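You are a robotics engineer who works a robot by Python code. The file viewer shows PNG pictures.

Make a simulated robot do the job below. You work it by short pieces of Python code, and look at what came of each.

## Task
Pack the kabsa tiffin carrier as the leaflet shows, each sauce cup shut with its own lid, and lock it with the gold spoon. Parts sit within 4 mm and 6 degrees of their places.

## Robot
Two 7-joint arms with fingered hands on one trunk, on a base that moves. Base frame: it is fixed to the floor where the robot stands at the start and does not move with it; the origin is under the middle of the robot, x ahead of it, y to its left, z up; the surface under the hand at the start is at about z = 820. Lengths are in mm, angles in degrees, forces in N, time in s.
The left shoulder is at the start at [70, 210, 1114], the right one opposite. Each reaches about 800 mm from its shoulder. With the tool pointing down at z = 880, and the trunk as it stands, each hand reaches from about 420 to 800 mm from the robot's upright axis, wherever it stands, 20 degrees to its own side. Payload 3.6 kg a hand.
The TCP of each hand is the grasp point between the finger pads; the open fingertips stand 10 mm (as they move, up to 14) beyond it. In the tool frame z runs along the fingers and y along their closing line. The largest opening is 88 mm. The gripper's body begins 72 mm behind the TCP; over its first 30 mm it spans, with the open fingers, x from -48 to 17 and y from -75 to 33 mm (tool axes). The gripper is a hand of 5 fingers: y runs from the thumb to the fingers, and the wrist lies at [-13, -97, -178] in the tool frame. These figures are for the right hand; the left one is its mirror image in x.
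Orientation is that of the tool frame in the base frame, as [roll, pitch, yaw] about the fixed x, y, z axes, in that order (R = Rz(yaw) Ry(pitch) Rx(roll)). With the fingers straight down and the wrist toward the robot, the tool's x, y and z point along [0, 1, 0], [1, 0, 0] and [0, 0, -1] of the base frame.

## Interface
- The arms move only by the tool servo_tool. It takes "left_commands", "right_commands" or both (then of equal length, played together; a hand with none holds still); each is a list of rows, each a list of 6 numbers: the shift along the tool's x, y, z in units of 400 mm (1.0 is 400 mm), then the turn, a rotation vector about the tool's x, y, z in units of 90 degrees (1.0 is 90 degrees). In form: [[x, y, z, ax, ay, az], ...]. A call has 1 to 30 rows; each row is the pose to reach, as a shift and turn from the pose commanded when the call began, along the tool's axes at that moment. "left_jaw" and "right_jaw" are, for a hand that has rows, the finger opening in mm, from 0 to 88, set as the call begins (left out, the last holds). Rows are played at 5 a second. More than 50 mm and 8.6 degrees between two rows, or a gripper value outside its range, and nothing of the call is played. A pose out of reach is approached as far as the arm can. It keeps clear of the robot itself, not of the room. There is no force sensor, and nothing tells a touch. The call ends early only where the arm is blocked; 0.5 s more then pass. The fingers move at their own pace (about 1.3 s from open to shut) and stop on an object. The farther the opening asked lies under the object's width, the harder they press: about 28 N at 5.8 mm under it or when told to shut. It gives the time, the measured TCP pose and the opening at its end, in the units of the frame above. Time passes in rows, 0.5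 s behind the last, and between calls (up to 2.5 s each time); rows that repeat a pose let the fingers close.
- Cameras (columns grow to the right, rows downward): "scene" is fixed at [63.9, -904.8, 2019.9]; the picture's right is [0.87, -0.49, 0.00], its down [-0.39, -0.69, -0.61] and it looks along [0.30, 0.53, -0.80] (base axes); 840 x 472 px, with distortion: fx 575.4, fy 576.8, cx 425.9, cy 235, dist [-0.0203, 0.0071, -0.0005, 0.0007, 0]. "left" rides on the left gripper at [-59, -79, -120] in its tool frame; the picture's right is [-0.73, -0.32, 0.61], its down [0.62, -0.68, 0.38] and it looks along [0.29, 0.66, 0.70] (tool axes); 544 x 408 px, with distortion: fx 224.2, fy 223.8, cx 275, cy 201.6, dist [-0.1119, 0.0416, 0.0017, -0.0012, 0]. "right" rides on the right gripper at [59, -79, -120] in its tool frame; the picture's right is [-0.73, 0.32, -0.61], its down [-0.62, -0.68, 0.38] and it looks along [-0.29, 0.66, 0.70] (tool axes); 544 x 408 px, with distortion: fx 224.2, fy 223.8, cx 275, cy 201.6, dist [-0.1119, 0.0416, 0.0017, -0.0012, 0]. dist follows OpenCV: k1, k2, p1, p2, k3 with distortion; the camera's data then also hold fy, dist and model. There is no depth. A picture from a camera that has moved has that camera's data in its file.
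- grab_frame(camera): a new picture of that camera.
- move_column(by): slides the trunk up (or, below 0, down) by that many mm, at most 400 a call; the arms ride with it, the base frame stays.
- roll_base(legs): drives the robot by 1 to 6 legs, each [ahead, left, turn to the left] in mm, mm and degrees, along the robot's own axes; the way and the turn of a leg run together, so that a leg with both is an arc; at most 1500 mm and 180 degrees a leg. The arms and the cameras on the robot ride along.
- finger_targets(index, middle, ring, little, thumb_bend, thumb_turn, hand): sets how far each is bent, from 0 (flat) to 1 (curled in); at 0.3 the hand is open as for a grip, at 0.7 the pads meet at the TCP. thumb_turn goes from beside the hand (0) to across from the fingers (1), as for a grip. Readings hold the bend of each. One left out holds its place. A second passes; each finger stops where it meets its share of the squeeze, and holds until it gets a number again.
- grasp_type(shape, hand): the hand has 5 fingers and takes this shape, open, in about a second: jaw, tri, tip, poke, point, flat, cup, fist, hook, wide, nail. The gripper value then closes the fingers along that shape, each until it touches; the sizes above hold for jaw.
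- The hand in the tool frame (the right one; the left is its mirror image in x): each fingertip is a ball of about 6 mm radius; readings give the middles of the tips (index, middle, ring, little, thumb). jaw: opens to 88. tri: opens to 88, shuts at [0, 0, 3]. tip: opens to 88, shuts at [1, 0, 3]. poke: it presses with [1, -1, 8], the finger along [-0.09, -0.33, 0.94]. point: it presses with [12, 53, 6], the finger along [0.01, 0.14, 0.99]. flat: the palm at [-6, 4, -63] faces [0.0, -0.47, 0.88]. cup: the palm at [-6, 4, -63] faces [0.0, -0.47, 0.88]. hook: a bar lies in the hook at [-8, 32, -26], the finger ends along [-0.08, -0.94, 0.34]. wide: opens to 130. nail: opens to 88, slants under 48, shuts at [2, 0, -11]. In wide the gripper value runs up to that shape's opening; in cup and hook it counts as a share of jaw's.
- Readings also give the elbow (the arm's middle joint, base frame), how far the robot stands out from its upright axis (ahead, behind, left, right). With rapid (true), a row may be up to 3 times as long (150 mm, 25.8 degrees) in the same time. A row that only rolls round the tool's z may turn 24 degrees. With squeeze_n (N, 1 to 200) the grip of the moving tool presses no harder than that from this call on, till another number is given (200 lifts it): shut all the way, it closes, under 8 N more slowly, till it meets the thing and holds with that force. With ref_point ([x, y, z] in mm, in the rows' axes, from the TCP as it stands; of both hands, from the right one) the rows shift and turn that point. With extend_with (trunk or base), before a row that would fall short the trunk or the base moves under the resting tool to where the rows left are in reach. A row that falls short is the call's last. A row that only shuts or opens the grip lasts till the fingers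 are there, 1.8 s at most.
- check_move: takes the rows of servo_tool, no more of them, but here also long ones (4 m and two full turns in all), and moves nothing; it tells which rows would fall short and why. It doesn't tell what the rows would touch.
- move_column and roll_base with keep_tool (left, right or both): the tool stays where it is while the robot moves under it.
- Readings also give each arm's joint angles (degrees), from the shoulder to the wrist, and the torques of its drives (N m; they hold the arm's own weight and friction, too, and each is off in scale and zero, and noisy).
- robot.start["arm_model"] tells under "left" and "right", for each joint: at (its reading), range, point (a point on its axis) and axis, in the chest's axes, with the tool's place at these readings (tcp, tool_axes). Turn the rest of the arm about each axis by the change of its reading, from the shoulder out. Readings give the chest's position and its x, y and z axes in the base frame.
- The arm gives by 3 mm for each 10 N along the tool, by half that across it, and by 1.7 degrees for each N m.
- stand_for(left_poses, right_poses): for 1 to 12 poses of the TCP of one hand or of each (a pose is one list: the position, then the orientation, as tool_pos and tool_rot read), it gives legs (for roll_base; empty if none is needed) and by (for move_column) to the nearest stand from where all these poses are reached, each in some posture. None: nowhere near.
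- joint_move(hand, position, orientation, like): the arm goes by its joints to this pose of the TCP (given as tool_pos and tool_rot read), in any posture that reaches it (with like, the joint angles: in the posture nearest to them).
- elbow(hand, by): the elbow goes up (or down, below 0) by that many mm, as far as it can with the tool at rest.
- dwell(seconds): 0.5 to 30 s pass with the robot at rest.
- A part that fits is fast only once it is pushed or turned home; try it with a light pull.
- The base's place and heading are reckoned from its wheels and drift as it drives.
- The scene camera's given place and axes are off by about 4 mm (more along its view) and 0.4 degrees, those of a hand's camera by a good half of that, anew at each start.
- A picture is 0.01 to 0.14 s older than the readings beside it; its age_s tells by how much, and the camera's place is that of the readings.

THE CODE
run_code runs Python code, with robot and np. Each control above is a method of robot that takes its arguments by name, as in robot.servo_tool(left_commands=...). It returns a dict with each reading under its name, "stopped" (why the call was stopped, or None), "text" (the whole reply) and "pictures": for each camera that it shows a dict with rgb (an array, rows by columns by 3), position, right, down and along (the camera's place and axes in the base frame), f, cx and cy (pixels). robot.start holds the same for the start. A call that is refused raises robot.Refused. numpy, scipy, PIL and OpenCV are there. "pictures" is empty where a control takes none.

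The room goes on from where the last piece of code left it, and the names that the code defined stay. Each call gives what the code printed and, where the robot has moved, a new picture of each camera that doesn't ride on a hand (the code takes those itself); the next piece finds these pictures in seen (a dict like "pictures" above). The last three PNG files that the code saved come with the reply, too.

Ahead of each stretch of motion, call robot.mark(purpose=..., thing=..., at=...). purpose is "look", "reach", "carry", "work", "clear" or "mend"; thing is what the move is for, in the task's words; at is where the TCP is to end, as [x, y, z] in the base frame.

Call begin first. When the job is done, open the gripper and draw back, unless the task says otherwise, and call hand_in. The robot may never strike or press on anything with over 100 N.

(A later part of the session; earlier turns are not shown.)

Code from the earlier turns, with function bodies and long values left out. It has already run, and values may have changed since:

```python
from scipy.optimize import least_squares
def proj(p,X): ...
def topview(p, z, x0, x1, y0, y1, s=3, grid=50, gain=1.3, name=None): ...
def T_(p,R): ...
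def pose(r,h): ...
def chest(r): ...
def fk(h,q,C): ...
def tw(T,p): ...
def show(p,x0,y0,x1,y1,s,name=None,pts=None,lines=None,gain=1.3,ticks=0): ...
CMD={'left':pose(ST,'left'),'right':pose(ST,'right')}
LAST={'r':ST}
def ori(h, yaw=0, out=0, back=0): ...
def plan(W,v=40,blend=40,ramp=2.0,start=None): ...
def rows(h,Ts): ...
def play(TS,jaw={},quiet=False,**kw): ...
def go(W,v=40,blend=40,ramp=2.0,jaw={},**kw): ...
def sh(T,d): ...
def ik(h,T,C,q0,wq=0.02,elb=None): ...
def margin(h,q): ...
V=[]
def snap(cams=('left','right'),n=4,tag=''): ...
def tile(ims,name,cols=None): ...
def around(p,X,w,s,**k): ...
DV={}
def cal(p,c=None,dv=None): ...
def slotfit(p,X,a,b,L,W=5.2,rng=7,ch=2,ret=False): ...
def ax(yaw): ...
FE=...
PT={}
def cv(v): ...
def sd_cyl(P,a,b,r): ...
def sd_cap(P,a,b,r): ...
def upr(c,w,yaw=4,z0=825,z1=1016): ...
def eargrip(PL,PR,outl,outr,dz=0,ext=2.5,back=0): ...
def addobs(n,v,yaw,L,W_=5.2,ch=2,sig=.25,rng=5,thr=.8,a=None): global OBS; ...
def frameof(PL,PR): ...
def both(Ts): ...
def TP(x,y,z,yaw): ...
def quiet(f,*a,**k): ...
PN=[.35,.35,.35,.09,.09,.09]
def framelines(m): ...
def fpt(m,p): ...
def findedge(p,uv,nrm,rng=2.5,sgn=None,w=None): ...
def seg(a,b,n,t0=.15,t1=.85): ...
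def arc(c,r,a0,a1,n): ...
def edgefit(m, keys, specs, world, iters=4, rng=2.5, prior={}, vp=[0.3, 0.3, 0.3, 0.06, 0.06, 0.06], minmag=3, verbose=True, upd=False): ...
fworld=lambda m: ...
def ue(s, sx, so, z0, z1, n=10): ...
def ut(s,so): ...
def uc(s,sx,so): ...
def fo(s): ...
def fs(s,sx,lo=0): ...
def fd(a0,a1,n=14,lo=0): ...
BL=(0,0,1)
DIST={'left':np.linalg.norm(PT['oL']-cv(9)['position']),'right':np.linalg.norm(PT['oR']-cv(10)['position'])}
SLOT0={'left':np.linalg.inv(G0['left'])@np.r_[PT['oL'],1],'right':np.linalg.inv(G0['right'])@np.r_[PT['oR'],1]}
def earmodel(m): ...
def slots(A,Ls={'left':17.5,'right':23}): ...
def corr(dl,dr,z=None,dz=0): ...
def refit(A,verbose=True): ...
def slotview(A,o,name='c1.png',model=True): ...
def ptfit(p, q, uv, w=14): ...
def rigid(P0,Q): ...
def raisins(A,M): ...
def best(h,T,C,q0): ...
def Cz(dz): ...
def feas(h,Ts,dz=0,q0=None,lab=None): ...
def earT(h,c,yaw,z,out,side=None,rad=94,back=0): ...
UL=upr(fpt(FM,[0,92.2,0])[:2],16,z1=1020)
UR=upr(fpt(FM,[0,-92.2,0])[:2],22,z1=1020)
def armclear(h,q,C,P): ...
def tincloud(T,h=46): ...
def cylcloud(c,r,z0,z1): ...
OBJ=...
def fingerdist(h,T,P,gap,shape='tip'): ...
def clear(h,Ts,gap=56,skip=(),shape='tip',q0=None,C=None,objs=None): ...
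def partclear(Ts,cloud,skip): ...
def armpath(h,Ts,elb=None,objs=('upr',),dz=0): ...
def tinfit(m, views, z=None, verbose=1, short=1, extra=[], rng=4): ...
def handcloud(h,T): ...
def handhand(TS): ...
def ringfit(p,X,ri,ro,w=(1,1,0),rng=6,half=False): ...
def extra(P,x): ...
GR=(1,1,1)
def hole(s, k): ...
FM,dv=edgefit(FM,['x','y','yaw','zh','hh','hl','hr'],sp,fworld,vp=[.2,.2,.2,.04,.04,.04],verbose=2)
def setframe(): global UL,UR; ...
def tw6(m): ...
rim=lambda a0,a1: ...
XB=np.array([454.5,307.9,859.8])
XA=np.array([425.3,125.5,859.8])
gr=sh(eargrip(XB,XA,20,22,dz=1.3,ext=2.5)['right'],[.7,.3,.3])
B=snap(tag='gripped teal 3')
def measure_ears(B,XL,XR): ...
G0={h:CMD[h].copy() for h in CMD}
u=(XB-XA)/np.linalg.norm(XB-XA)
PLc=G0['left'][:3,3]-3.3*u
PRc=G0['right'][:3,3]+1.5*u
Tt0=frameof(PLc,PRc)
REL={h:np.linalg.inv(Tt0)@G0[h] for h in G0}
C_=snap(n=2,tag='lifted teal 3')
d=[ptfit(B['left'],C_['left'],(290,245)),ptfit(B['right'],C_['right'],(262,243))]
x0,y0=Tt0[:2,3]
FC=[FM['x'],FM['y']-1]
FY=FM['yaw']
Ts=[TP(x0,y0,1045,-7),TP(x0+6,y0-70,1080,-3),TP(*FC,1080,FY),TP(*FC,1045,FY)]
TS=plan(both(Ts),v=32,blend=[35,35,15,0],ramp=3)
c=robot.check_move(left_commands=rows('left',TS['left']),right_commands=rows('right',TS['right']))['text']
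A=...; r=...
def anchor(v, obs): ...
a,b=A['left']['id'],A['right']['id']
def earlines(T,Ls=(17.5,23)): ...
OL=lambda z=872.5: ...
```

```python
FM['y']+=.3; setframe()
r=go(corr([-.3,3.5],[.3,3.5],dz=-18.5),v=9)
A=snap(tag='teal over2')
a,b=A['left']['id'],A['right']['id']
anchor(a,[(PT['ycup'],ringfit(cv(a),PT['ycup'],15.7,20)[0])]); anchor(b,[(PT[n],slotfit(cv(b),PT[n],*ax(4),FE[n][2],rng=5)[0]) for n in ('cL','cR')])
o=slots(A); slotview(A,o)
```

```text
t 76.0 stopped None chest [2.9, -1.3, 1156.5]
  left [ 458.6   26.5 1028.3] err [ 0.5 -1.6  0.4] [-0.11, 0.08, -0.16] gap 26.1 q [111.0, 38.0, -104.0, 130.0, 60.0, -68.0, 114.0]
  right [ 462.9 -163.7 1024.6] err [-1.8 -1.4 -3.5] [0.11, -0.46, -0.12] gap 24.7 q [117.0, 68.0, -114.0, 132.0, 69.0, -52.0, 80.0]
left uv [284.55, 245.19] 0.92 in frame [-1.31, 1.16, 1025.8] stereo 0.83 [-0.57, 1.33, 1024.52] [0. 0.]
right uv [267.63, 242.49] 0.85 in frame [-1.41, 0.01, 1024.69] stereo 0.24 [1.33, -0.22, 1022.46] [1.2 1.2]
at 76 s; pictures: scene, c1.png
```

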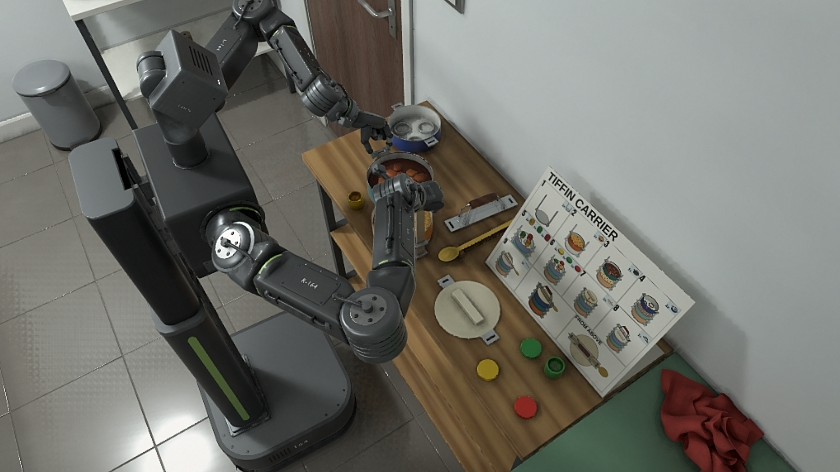

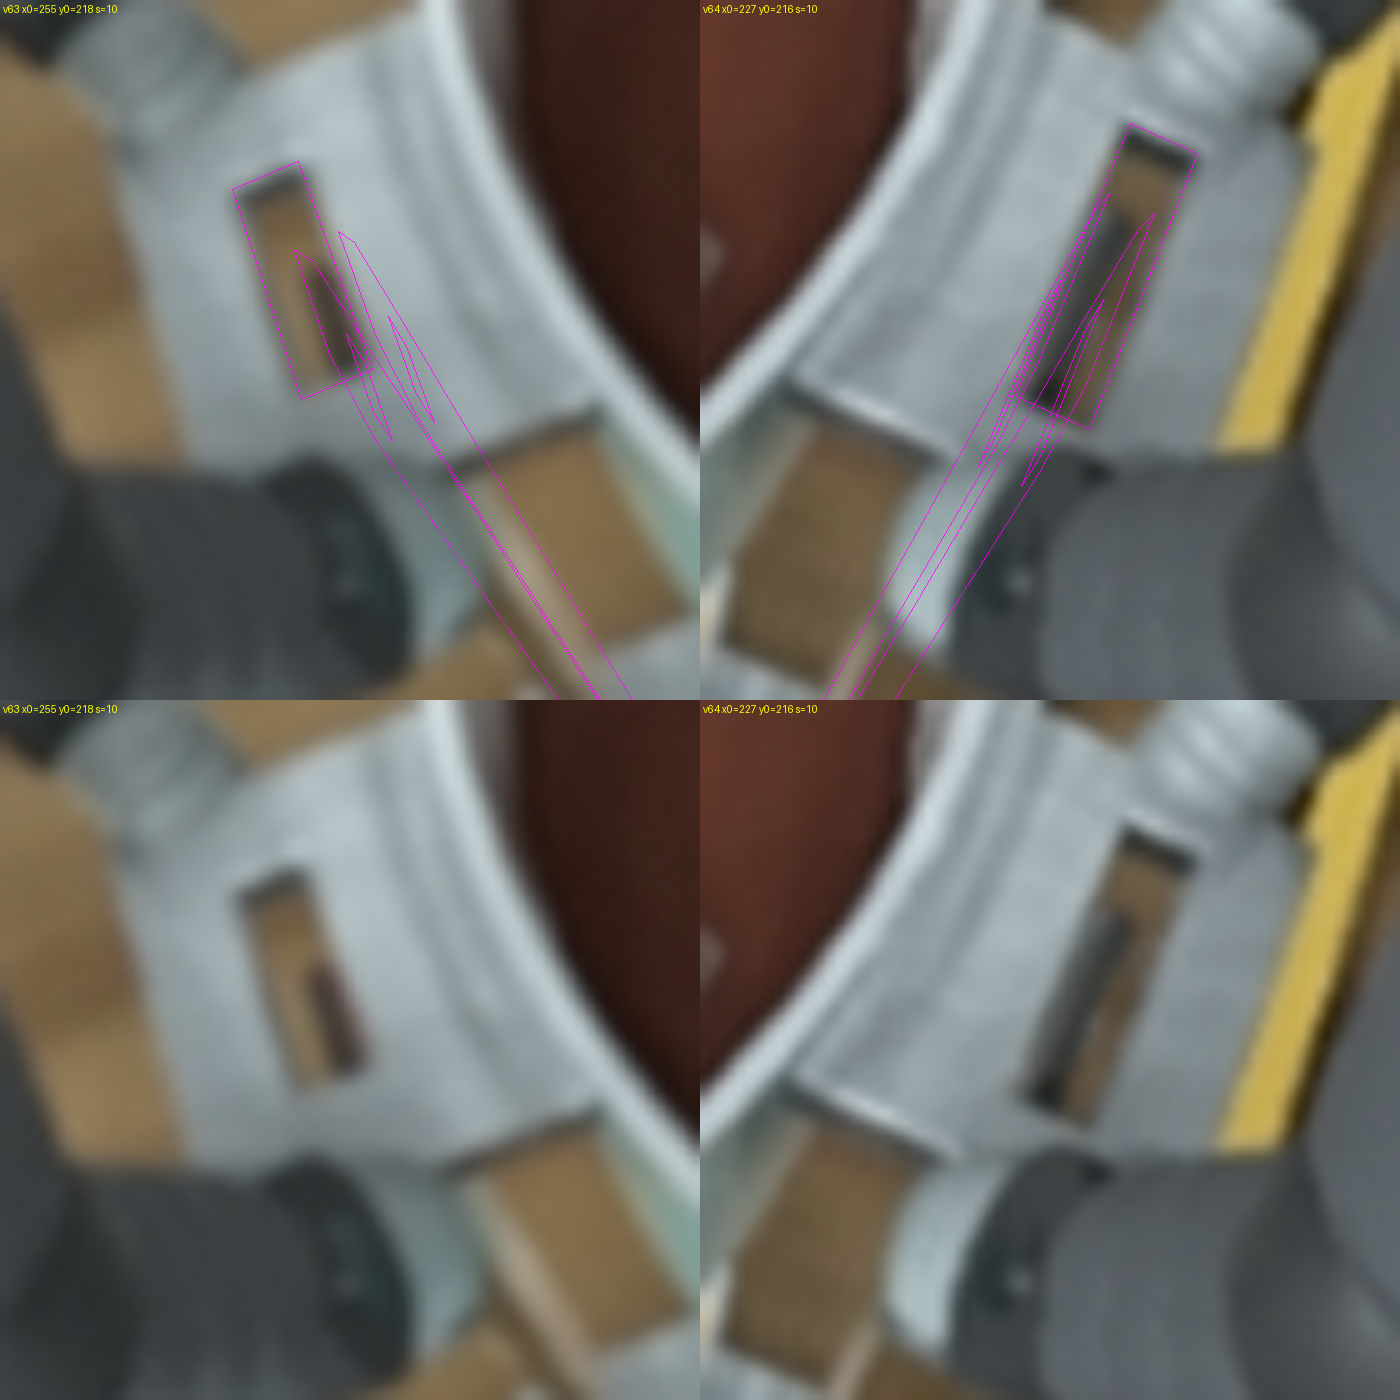

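```python
a=corr([.6,-.2],[.6,-.2],dz=-3); b={h:sh(a[h][0],[0,0,-22]) for h in a}
r=go({h:[a[h][0],b[h]] for h in a},v=6,blend=2,ramp=1.2)
A2=snap(n=2,tag='teal thread')
d=[ptfit(A['left'],A2['left'],(330,222)),ptfit(A['right'],A2['right'],(200,215))]; print(d)
if max(np.abs(x[0]).max() for x in d)<2:
    r=go(corr([0,0],[0,0],dz=-83),v=14,ramp=2)
    A3=snap(('left','right','scene'),tag='teal down'); print([ptfit(A['left'],A3['left'],(330,222)),ptfit(A['right'],A3['right'],(200,215))],r['left_fingertips'][::4],r['right_fingertips'][::4])
    tile([show(cal(A3[h]),0,60,544,408,1.7,lines=framelines(FM)[:2]+OL()) for h in ('left','right')],'c1.png',2)
    around(cal(A3['scene']),[460,-70,900],120,8,name='c2.png',gain=1.6)
```

```text
t 77.6 stopped None chest [3.1, -1.2, 1156.1]
  left [ 457.7   26.8 1004.9] err [-1.  -1.1  2. ] [-0.12, 0.18, -0.1] gap 26.5 q [109.0, 37.0, -107.0, 130.0, 55.0, -67.0, 116.0]
  right [ 463.8 -163.9 1001.2] err [-1.5 -1.4 -1.9] [0.11, -0.46, -0.12] gap 24.4 q [114.0, 68.0, -115.0, 132.0, 63.0, -50.0, 83.0]
[(array([0.6, 0.2]), 1.0), (array([-0.4, -0.6]), 1.0)]
t 79.6 stopped None chest [2.6, -1.2, 1153.4]
  left [458.3  26.7 922.5] err [-0.4 -1.2  2.6] [-0.1, -0.01, -0.13] gap 26.4 q [98.0, 35.0, -113.0, 128.0, 40.0, -65.0, 122.0]
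  right [ 464.3 -162.2  920.7] err [-1.   0.3  0.6] [0.11, -0.55, -0.06] gap 24.3 q [103.0, 66.0, -120.0, 130.0, 44.0, -43.0, 93.0]
[(array([ 0.2, -1.4]), 0.96), (array([-0.2, -2.4]), 0.99)] [[-0.3, 19.7, 2.5], [-0.2, -20.4, 1.9]] [[0.1, 19.8, 4.3], [0.1, -21.3, 1.5]]
at 80 s; pictures: scene, c1.png, c2.png
```

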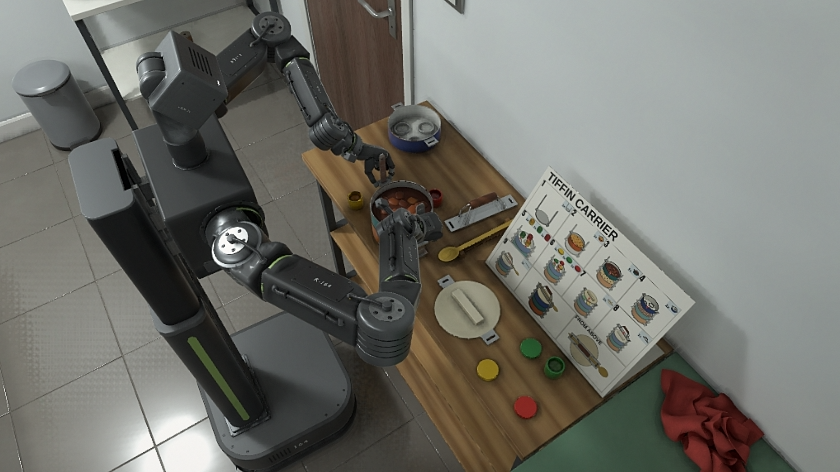

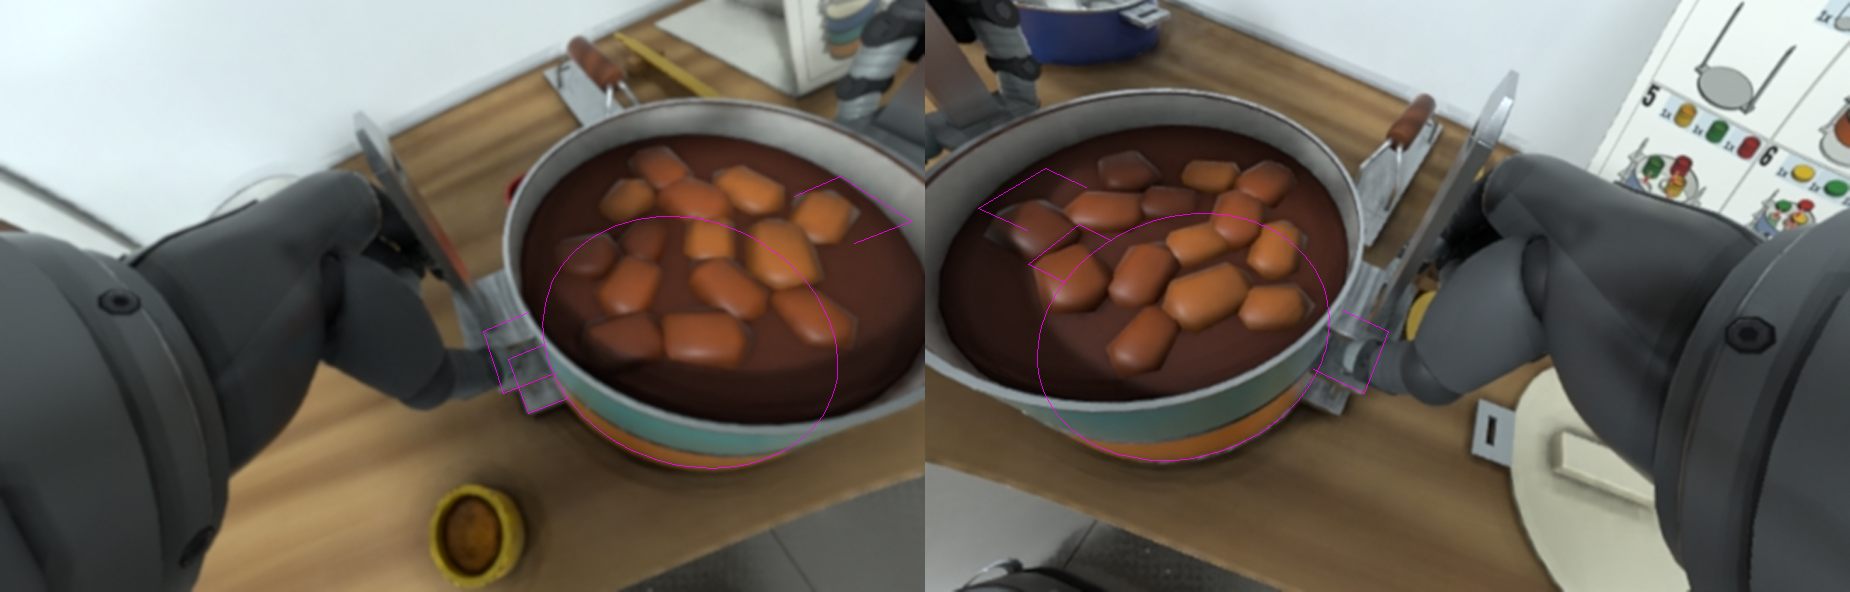

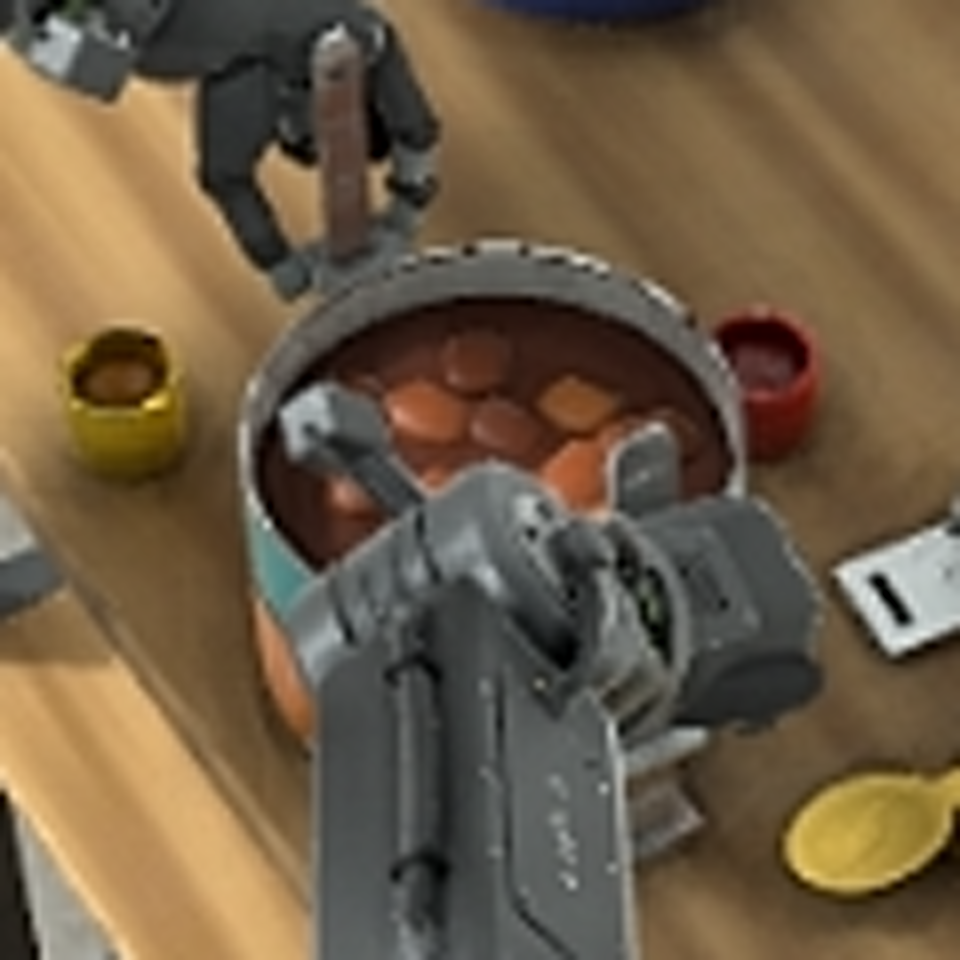

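```python
To=frameof(PT['oL'],PT['oR'])
m=dict(x=To[0,3],y=To[1,3],z=To[2,3],rx=0,ry=0,yaw=2.3,R=78,Ri=75.5,zr=3.)
ro=lambda a0,a1:(lambda m:arc([0,0,m['zr']],m['R'],a0,a1,14)); ri=lambda a0,a1:(lambda m:arc([0,0,m['zr']],m['Ri'],a0,a1,14))
sp=[(6,ro(-65,20),BL,.3),(7,ro(-65,-20),BL,.3),(7,ro(25,65),BL,.3),(4,ro(-65,60),BL,.3),(3,ro(-65,10),BL,.3),(1,ro(-70,40),BL,.3),(6,ri(120,230),BL,.3),(7,ri(130,240),BL,.3),(4,ri(130,240),BL,.3),(3,ri(120,230),BL,.3)]
m,_=edgefit(m,['x','y','zr','R','Ri'],sp,tw6,rng=3,vp=[.01]*6,verbose=2); print(To[:3,3])
tile([around(cal(A3[h]),fpt(FM,[-70,s*35,885]),100,8,gain=1.8) for h,s in (('left',1),('right',-1))]+[around(cv(47),fpt(FM,[0,85,870]),50,16,gain=1.6),around(cv(47),PT['tA2'],80,10,gain=1.3)],'c1.png',2)
```

```text
{'x': '479.09~0.39', 'y': '213.10~0.11', 'zr': '4.67~0.22', 'R': '78.18~0.36', 'Ri': '76.32~0.34'}
['0:v6:14:-0.08', '1:v7:14:0.31', '2:v7:14:0.11', '3:v4:14:-0.19', '4:v3:14:-0.16', '5:v1:14:-0.10', '6:v6:13:-0.12', '7:v7:14:0.02', '8:v4:13:0.26', '9:v3:14:0.03']
[478.5 213.3 866. ]
at 80 s; pictures: c1.png
```

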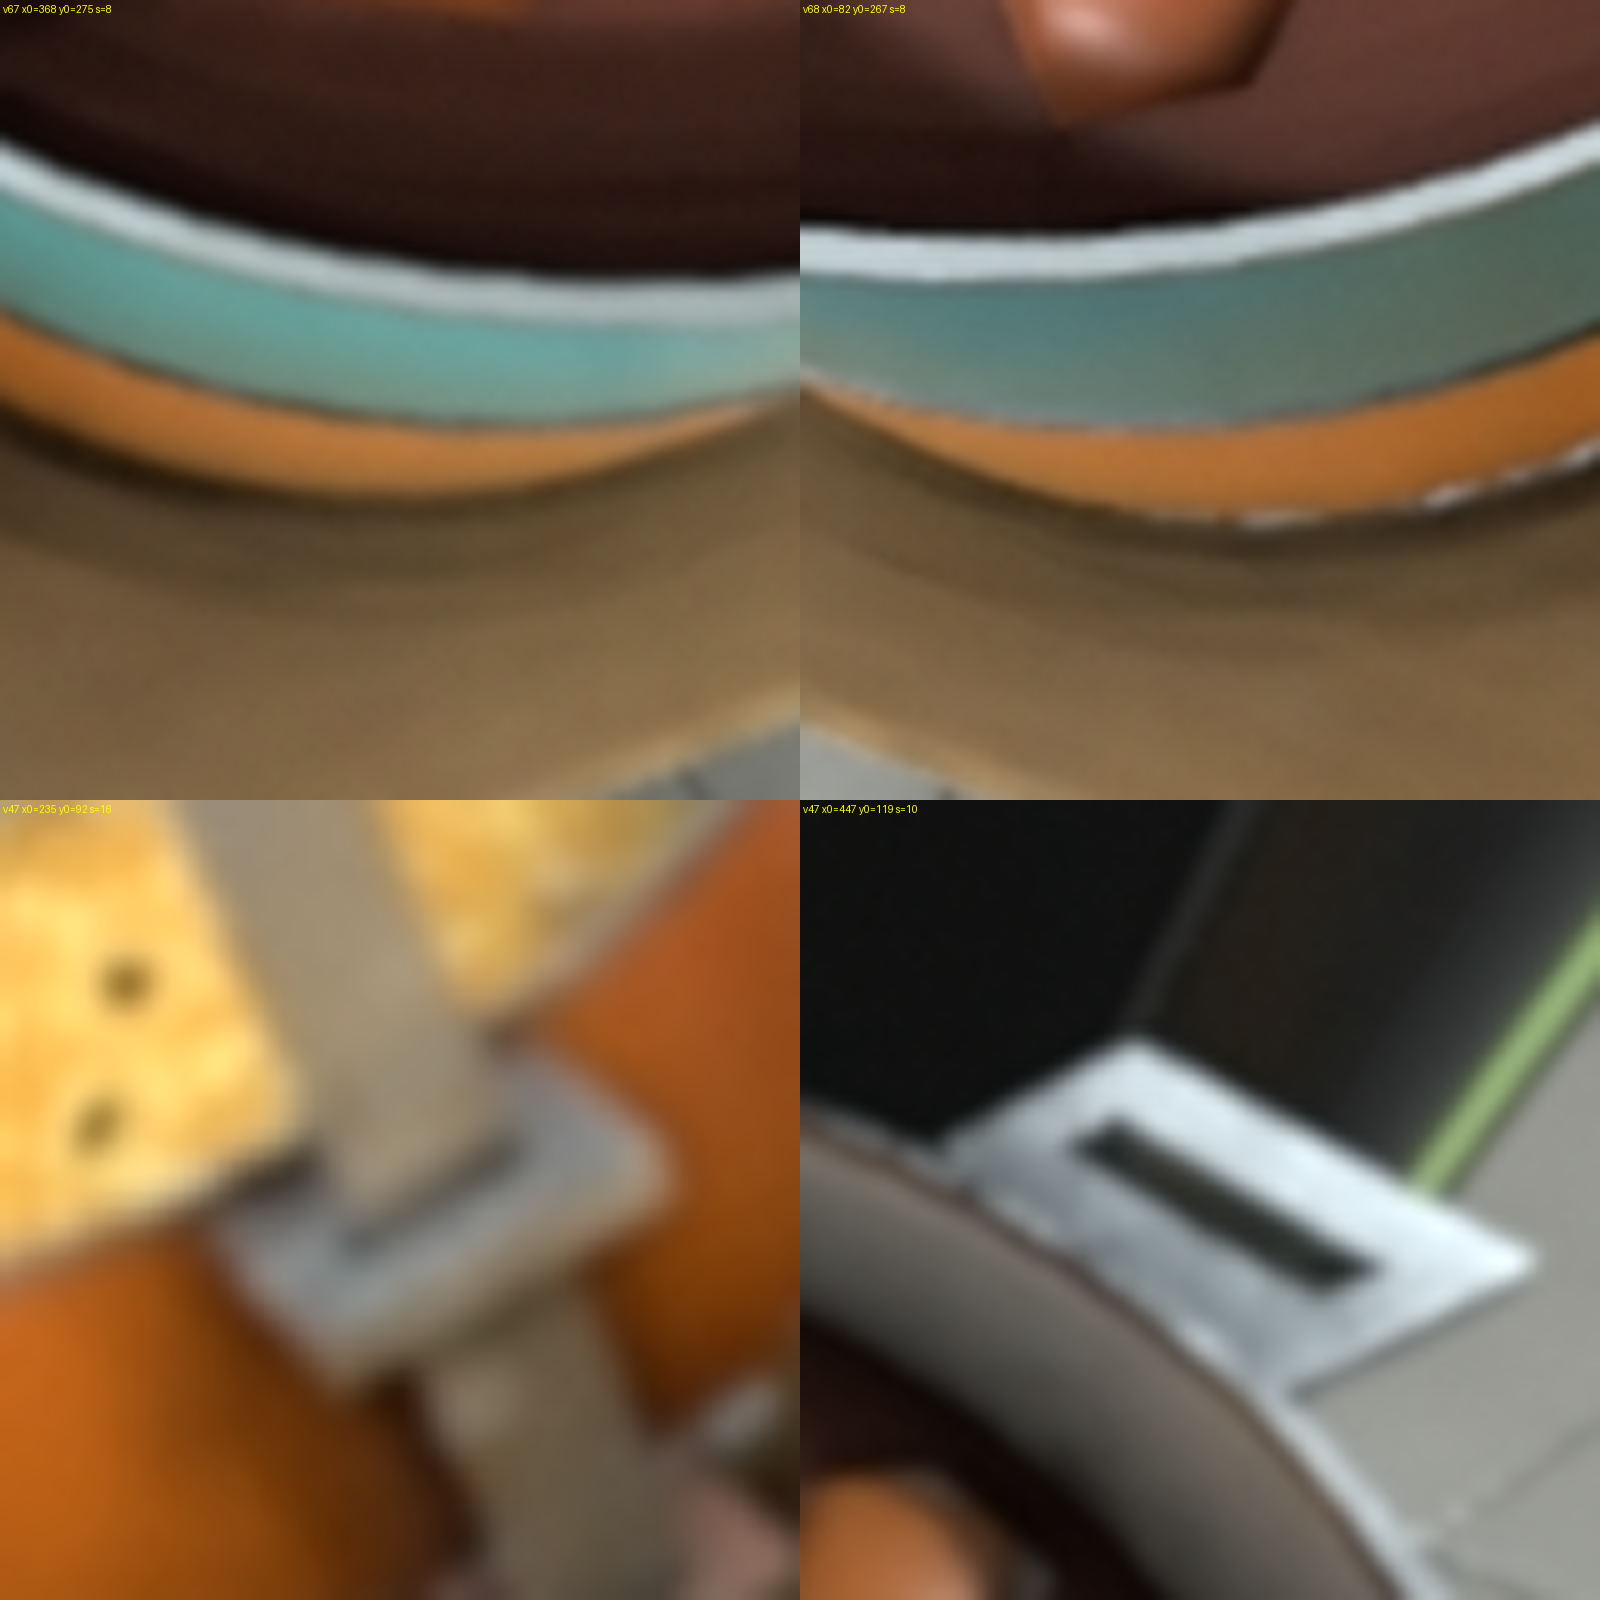

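```python
def rimfit(A,x,y,z,yaw=0,keys=('x','y','z','rx','ry'),verbose=1,rng=3,wi=BL):
    m=dict(x=x,y=y,z=z,rx=0,ry=0,yaw=yaw,R=78.2,Ri=76.3,zr=4.7); a,b=A['left']['id'],A['right']['id']
    sp=[(a,ro(-55,55),BL,.3),(b,ro(-55,55),BL,.3),(a,ri(115,200),wi,.3),(b,ri(160,245),wi,.3)]
    return edgefit(m,list(keys),sp,tw6,rng=rng,vp=PN,verbose=verbose)[0]
rimfit(B,440,217,860,-9,verbose=2)
m=rimfit(A3,461.5,-70.2,921,2,verbose=2)
rimfit({'left':V[25],'right':V[26]},466.3,-69,872.5,4,verbose=2)
rimfit({'left':V[9],'right':V[10]},478.5,213.3,866,2.3,verbose=2)
print(A3['left']['rd']['left_joint torques'],A2['left']['rd']['left_joint torques'],A3['left']['rd']['right_joint torques'],A2['left']['rd']['right_joint torques'])
```

```text
{'x': '439.67~0.38', 'y': '216.84~0.56', 'z': '860.40~0.50', 'rx': '-0.00~0.22', 'ry': '-0.18~0.32'}
['0:v56:14:-0.00', '1:v57:13:-0.04', '2:v56:12:0.05', '3:v57:12:-0.02']
{'x': '461.79~0.50', 'y': '-68.45~0.52', 'z': '918.73~0.56', 'rx': '0.09~0.22', 'ry': '0.45~0.32'}
['0:v67:11:-0.06', '1:v68:14:0.12', '2:v67:12:0.02', '3:v68:12:0.01']
{'x': '466.03~0.44', 'y': '-69.81~0.43', 'z': '873.51~0.46', 'rx': '-0.04~0.20', 'ry': '0.04~0.23'}
['0:v25:12:0.01', '1:v26:14:-0.03', '2:v25:14:0.00', '3:v26:12:-0.01']
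{'x': '478.88~0.33', 'y': '213.33~0.35', 'z': '866.46~0.40', 'rx': '-0.04~0.20', 'ry': '0.22~0.22'}
['0:v9:14:-0.02', '1:v10:12:0.01', '2:v9:14:0.01', '3:v10:12:-0.01']
[8.4, 0.42, 7.34, 0.49, 0.11, -0.15, 0.11] [9.79, 0.85, 8.67, -0.99, -0.51, -0.3, 0.22] [5.6, -1.28, 3.4, 0.62, -0.06, -0.15, -0.09] [7.17, -2.84, 5.18, -1.22, -0.41, 0.39, 0.07]
at 80 s; pictures: none, as the robot has not moved
```

```python
FM.update(y=-69.6); setframe(); OBJ['teal']=tincloud(TP(FM['x'],FM['y'],922.4,FM['yaw']),45)
def armdist(h,q,C,P):
    F,pts=fk(h,q,C); a4=np.cross(pts[3]-pts[1],pts[5]-pts[3]); a4/=np.linalg.norm(a4)
    u=(pts[3]-pts[1])/np.linalg.norm(pts[3]-pts[1]); f=(pts[5]-pts[4])/np.linalg.norm(pts[5]-pts[4])
    return min(sd_cap(P,pts[4]-70*f,pts[5],45).min(),sd_cap(P,pts[1],pts[3],55).min(),sd_cyl(P,pts[3]-55*a4,pts[3]+55*a4,55).min())
print('contact case',armdist('right',V[41]['rd']['right_joint angles'],chest(V[41]['rd']),upr([458.5,22],16,z1=1020)))
for dz in (40,70):
  for out,back in ((10,0),(22,0),(32,0),(42,0),(22,-10),(32,-10)):
    T=eargrip(PT['bL'],PT['bR'],22,out,dz=1,back=back)['right']; o=[]
    for z in (1040,1080,1120,1160):
        q,e=ik('right',T,Cz(dz),[90,0,-100,50,60,-50,60],wq=.002,elb=z); o.append(f"e{fk('right',q,Cz(dz))[1][3,2]:.0f}:{armdist('right',q,Cz(dz),UL):.0f}/{armdist('right',q,Cz(dz),UR):.0f} m{margin('right',q):.0f} q4={q[3]:.0f}{' X' if e>1 else ''}")
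    print(dz,out,back,*o,sep='  ')
print([(v['tag'],round(v['rd']['right_elbow'][2]-v['rd']['chest position'][2]),round(v['rd']['right_joint angles'][5])) for v in V if v['cam']=='right'])
```

```text
contact case -0.7747588578095517
40  10  0  e1067:-24/79 m0 q4=23  e1080:-10/72 m3 q4=23  e1116:16/101 m0 q4=23  e1119:17/102 m0 q4=24
40  22  0  e1040:1/39 m10 q4=37  e1080:16/29 m14 q4=37  e1120:24/63 m11 q4=37  e1142:25/91 m0 q4=37
40  32  0  e1040:27/7 m17 q4=41  e1080:33/10 m19 q4=41  e1120:34/49 m15 q4=41  e1143:31/79 m0 q4=41
40  42  0  e1040:46/-13 m22 q4=43  e1080:49/-3 m22 q4=43  e1119:45/37 m14 q4=43  e1125:43/44 m0 q4=43
40  22  -10  e1095:14/73 m3 q4=11 X  e1096:15/75 m3 q4=11 X  e1096:16/75 m2 q4=11 X  e1096:15/75 m2 q4=11 X
40  32  -10  e1071:6/65 m1 q4=18  e1081:17/54 m4 q4=14  e1101:11/72 m0 q4=6  e1106:12/73 m0 q4=4 X
70  10  0  e1106:-3/95 m0 q4=14 X  e1108:0/97 m0 q4=14 X  e1109:2/99 m0 q4=14 X  e1110:4/100 m0 q4=14 X
70  22  0  e1057:-21/83 m0 q4=29  e1080:6/45 m10 q4=29  e1120:20/71 m9 q4=29  e1140:23/96 m0 q4=29
70  32  0  e1040:9/49 m8 q4=35  e1080:27/19 m16 q4=35  e1120:31/51 m13 q4=35  e1142:29/81 m0 q4=35
70  42  0  e1040:35/16 m15 q4=36  e1080:44/4 m19 q4=36  e1119:42/40 m10 q4=36  e1123:41/44 m0 q4=36
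70  22  -10  e1110:18/80 m3 q4=11 X  e1111:18/80 m3 q4=11 X  e1111:18/81 m3 q4=11 X  e1111:18/81 m3 q4=11 X
70  32  -10  e1101:22/60 m5 q4=12 X  e1102:23/61 m5 q4=11 X  e1102:23/62 m5 q4=11 X  e1103:22/62 m5 q4=11 X
[('start', 180, -52), ('pre1', 159, -69), ('pre2', 56, -57), ('at ears', 33, -56), ('gripped', 33, -56), ('lifted', 62, -58), ('over1', 72, -59), ('over2', 60, -56), ('thread', 51, -53), ('down1', 4, -42), ('released1', 0, -42), ('pre teal', 4, -55), ('at teal', -16, -53), ('gripped teal', -14, -53), ('lifted teal', -5, -54), ('teal down', -12, -72), ('before turn', 41, -64), ('blocked', -69, -44), ('flat again', 17, -20), ('pre teal 2', 117, -71), ('gripped teal 2', 118, -71), ('turned 2', 59, -67), ('gripped teal 3', 17, -70), ('lifted teal 3', 33, -70), ('teal over', 62, -53), ('teal over2', 53, -52), ('teal thread', 45, -50), ('teal down', 16, -43)]
at 80 s; pictures: none, as the robot has not moved
```

```python
pre=eargrip(PT['bL'],PT['bR'],22,28,dz=45,ext=2)
W={'left':[sh(CMD['left'],[0,32,75]),T_([540,190,1010],ori('left',4,22)),sh(pre['left'],[0,0,55]),pre['left']],
   'right':[sh(CMD['right'],[0,-15,130]),T_([560,-30,1065],ori('right',4,26)),sh(pre['right'],[0,0,75]),pre['right']]}
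TS=plan(W,v=45,blend=45); TS={h:[CMD[h]]*2+TS[h] for h in TS}; print(len(TS['left']))
for h in TS: clear(h,TS[h][2:],gap=54)
handhand(TS)
def armpath(h,Ts,elb,objs=('upr',)):
    r=LAST['r']; C=chest(r); q=np.array(r[h+'_joint angles']); o=[]; P=np.concatenate([OBJ[k] for k in objs])
    for T in Ts:
        q,e=ik(h,T,C,q,wq=.002,elb=elb); o.append(f"{armdist(h,q,C,P):.0f}{'X' if e>1 else ''}")
    print(h,elb,*o)
armpath('right',TS['right'][2:],1080); armpath('right',TS['right'][2:],1150)
c=robot.check_move(left_commands=rows('left',TS['left']),right_commands=rows('right',TS['right']))['text']; print(c[:200])
```

```text
17
left 8:thumb/teal 18:thumb/teal . . . . . . . . . . . . .
right 5:palm/upr 9:palm/upr 16:thumb/upr 19:thumb/upr . . . . . . . . . . .
[115, 115, 120, 133, 153, 171, 175, 177, 178, 176, 169, 162, 155, 148, 143, 142, 142]
right 1080 91 112 146 169 158 139 119 96 72 51 33 22 21 17 17
right 1150 91 112 146 169 160 152 143 129 113 99 88 80 77 59 53
every row is in reach
left fingertips at the last pose, as now bent (base frame): [[676.0, 328.0, 906.0], [653.0, 353.0, 952.0], [649.0, 367.0, 951.0], [647.0, 378.0, 951.0], [635.0, 325.0, 906.0]]
ri
at 80 s; pictures: scene
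```

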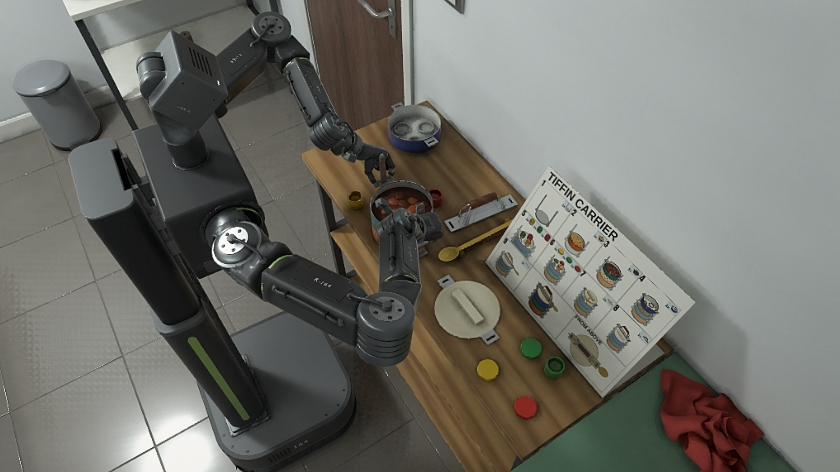

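```python
robot.mark(purpose='clear',thing='teal stew tin',at=TS['right'][5][:3,3].tolist())
pre=eargrip(PT['bL'],PT['bR'],22,28,dz=80,ext=2)
W={'left':[sh(CMD['left'],[0,32,75]),T_([540,190,1010],ori('left',4,22)),sh(pre['left'],[0,0,30]),pre['left']],
   'right':[sh(CMD['right'],[0,-15,130]),T_([560,-30,1065],ori('right',4,26)),sh(pre['right'],[0,0,45]),pre['right']]}
TS=plan(W,v=45,blend=45)
r=play({h:[CMD[h]]*2 for h in TS},jaw={'left':54,'right':54},quiet=True)
robot.mark(purpose='reach',thing='blue tin',at=[668,139,865])
r=play(TS); print(r['right_elbow'],armdist('right',r['right_joint angles'],chest(r),OBJ['upr']))
A=snap(('left','right','scene'),tag='pre blue')
tile([show(cal(A[h]),0,0,544,408,1.7,pts=[PT['bL'],PT['bR']]) for h in ('left','right')],'c1.png',2)
around(cal(A['scene']),[460,-70,900],120,8,name='c2.png',gain=1.6,lines=framelines(FM))
```

```text
t 86.5 stopped None chest [4.2, 1.8, 1156.1]
  left [656.6 325.  941.6] err [ 2.1 -2.5 -2.2] [0.1, 0.01, -0.13] gap 53.9 q [96.0, 55.0, -109.0, 72.0, 105.0, -35.0, 23.0]
  right [668.4 139.7 941. ] err [ 0.3  0.2 -2.8] [-0.19, -0.1, -0.08] gap 53.9 q [89.0, -2.0, -103.0, 51.0, 78.0, -37.0, 69.0]
[376.2, -175.1, 1145.4] 70.10843092794374
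at 86 s; pictures: scene, c1.png, c2.png
```

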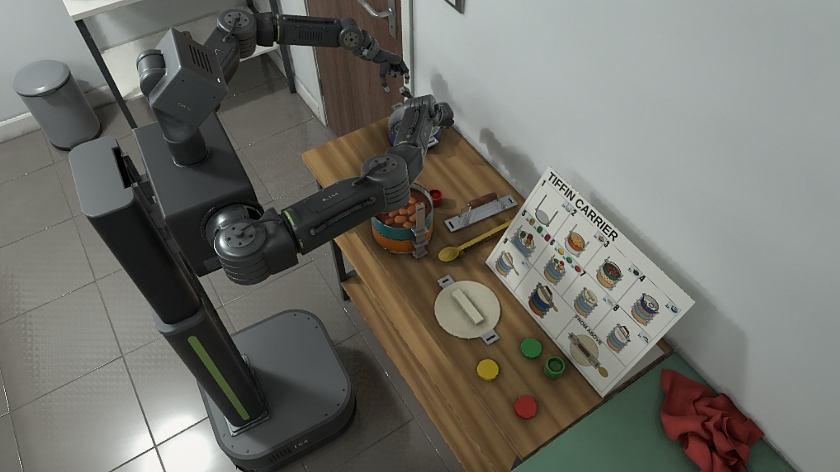

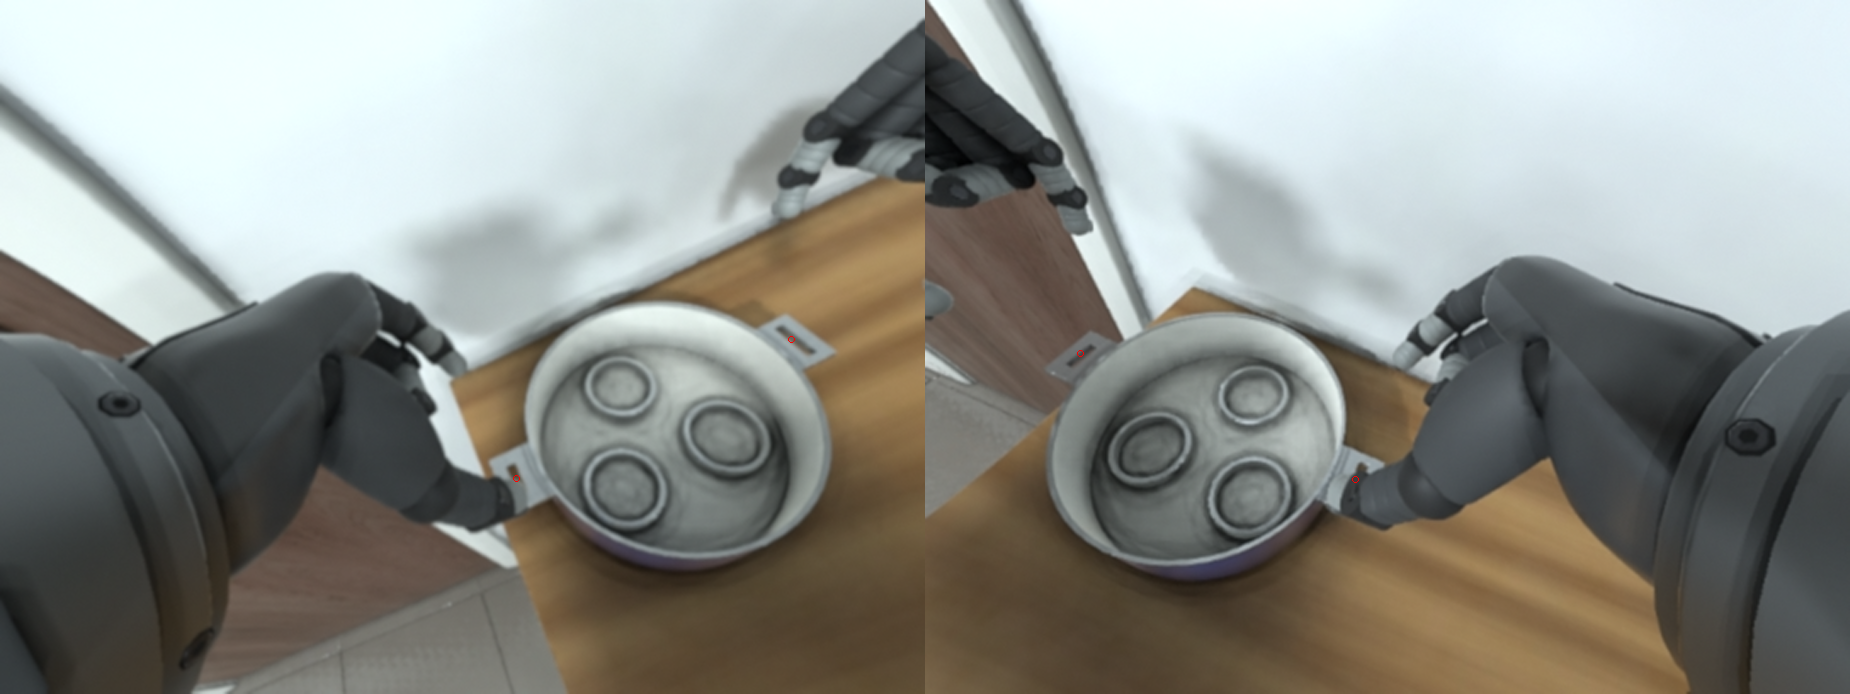

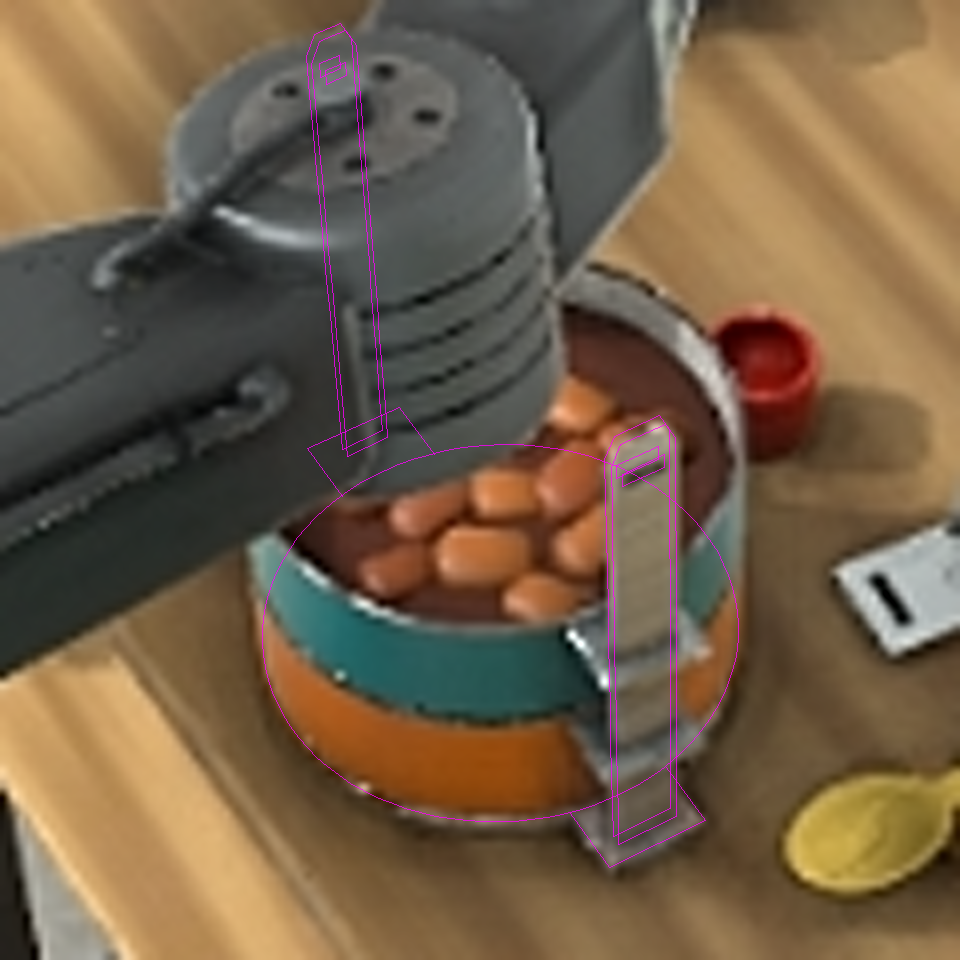

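```python
a,b=A['left']['id'],A['right']['id']
addobs('bR',a,4,23); addobs('bL',b,4,17.5); print()
Tb=frameof(PT['bL'],PT['bR'])
m=rimfit(A,Tb[0,3],Tb[1,3],Tb[2,3],4.1,verbose=2,wi=GR)
ims=[topview(cv(v),z,590,735,160,305,5,grid=10,gain=1.4) for z in (826,832) for v in (a,b)]
tile(ims,'c1.png',2); print(Tb[:3,3])
```

```text
bR v70 0.98 [-0.9 -1.2  0. ] ; bL v71 0.97 [-1. -1.  0.] ; 
{'x': '659.73~0.64', 'y': '233.28~0.65', 'z': '866.28~0.77', 'rx': '-0.73~0.42', 'ry': '0.82~0.53'}
['0:v70:14:-0.04', '1:v71:14:-0.02', '2:v70:14:0.16', '3:v71:12:-0.18']
[661.3 233.5 863.8]
at 86 s; pictures: c1.png
```

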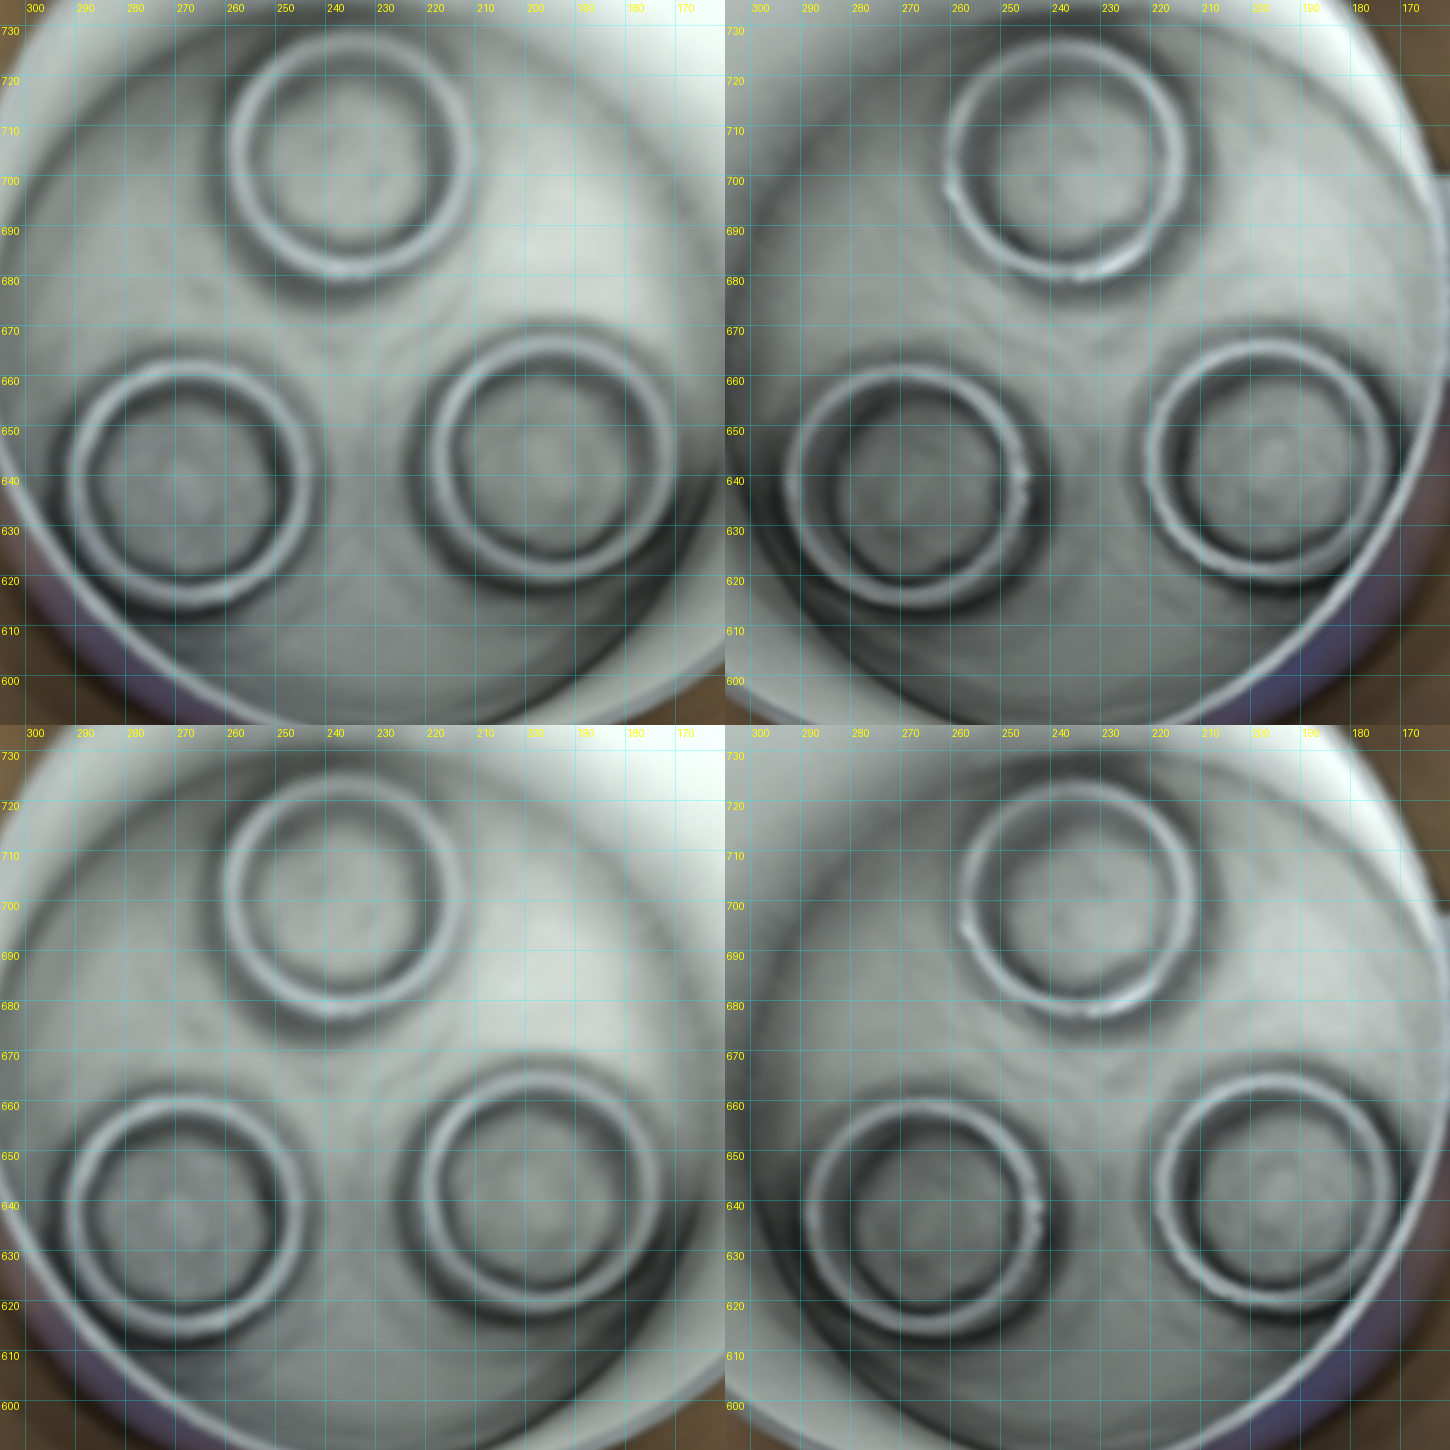

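```python
def err(h): return pose(LAST['r'],h)[:3,3]-CMD[h][:3,3]
bL=PT['bL']+[-.4,-.4,.3]; bR=PT['bR']+[-.4,-.4,.3]
g=eargrip(bL,bR,22,28,dz=1.0,ext=2)
e={h:.7*err(h) for h in g}
r=go({h:[sh(g[h],np.array([0,0,14])-e[h])] for h in g},v=25); print(r['right_elbow'],armdist('right',r['right_joint angles'],chest(r),OBJ['upr']))
e={h:.4*e[h]/.7+.6*err(h) for h in g}; print(e)
if armdist('right',r['right_joint angles'],chest(r),OBJ['upr'])>22:
    r=go({h:[sh(g[h],-e[h])] for h in g},v=8,ramp=1); print({h:pose(r,h)[:3,3]-g[h][:3,3] for h in g})
    A=snap(n=2,tag='at blue')
    r=play({h:[CMD[h]] for h in g},jaw={'left':0,'right':0},squeeze_n=14); print(r['left_fingertips'][::4],r['right_fingertips'][::4],r['right_elbow'],armdist('right',r['right_joint angles'],chest(r),OBJ['upr']))
    B=snap(tag='gripped blue')
    tile([around(cal(X[h]),pose(r,h)[:3,3],130,5,gain=1.3) for X in (A,B) for h in ('left','right')],'c1.png',2)
    o=measure_ears(B,bL,bR)
```

```text
t 87.7 stopped None chest [4.1, 1.9, 1156.4]
  left [653.2 329.1 881.2] err [0.5 0.2 0.5] [-0.0, 0.0, -0.13] gap 53.9 q [87.0, 54.0, -108.0, 69.0, 107.0, -29.0, 18.0]
  right [665.8 138.7 880. ] err [-1.7 -0.2 -1.1] [-0.2, -0.01, -0.03] gap 53.9 q [78.0, -3.0, -94.0, 46.0, 66.0, -36.0, 66.0]
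[368.2, -161.9, 1092.3] 20.814200488511247
{'left': array([ 1.2, -0.9, -0.6]), 'right': array([-0.9, -0.1, -1.8])}
at 88 s; pictures: scene
```

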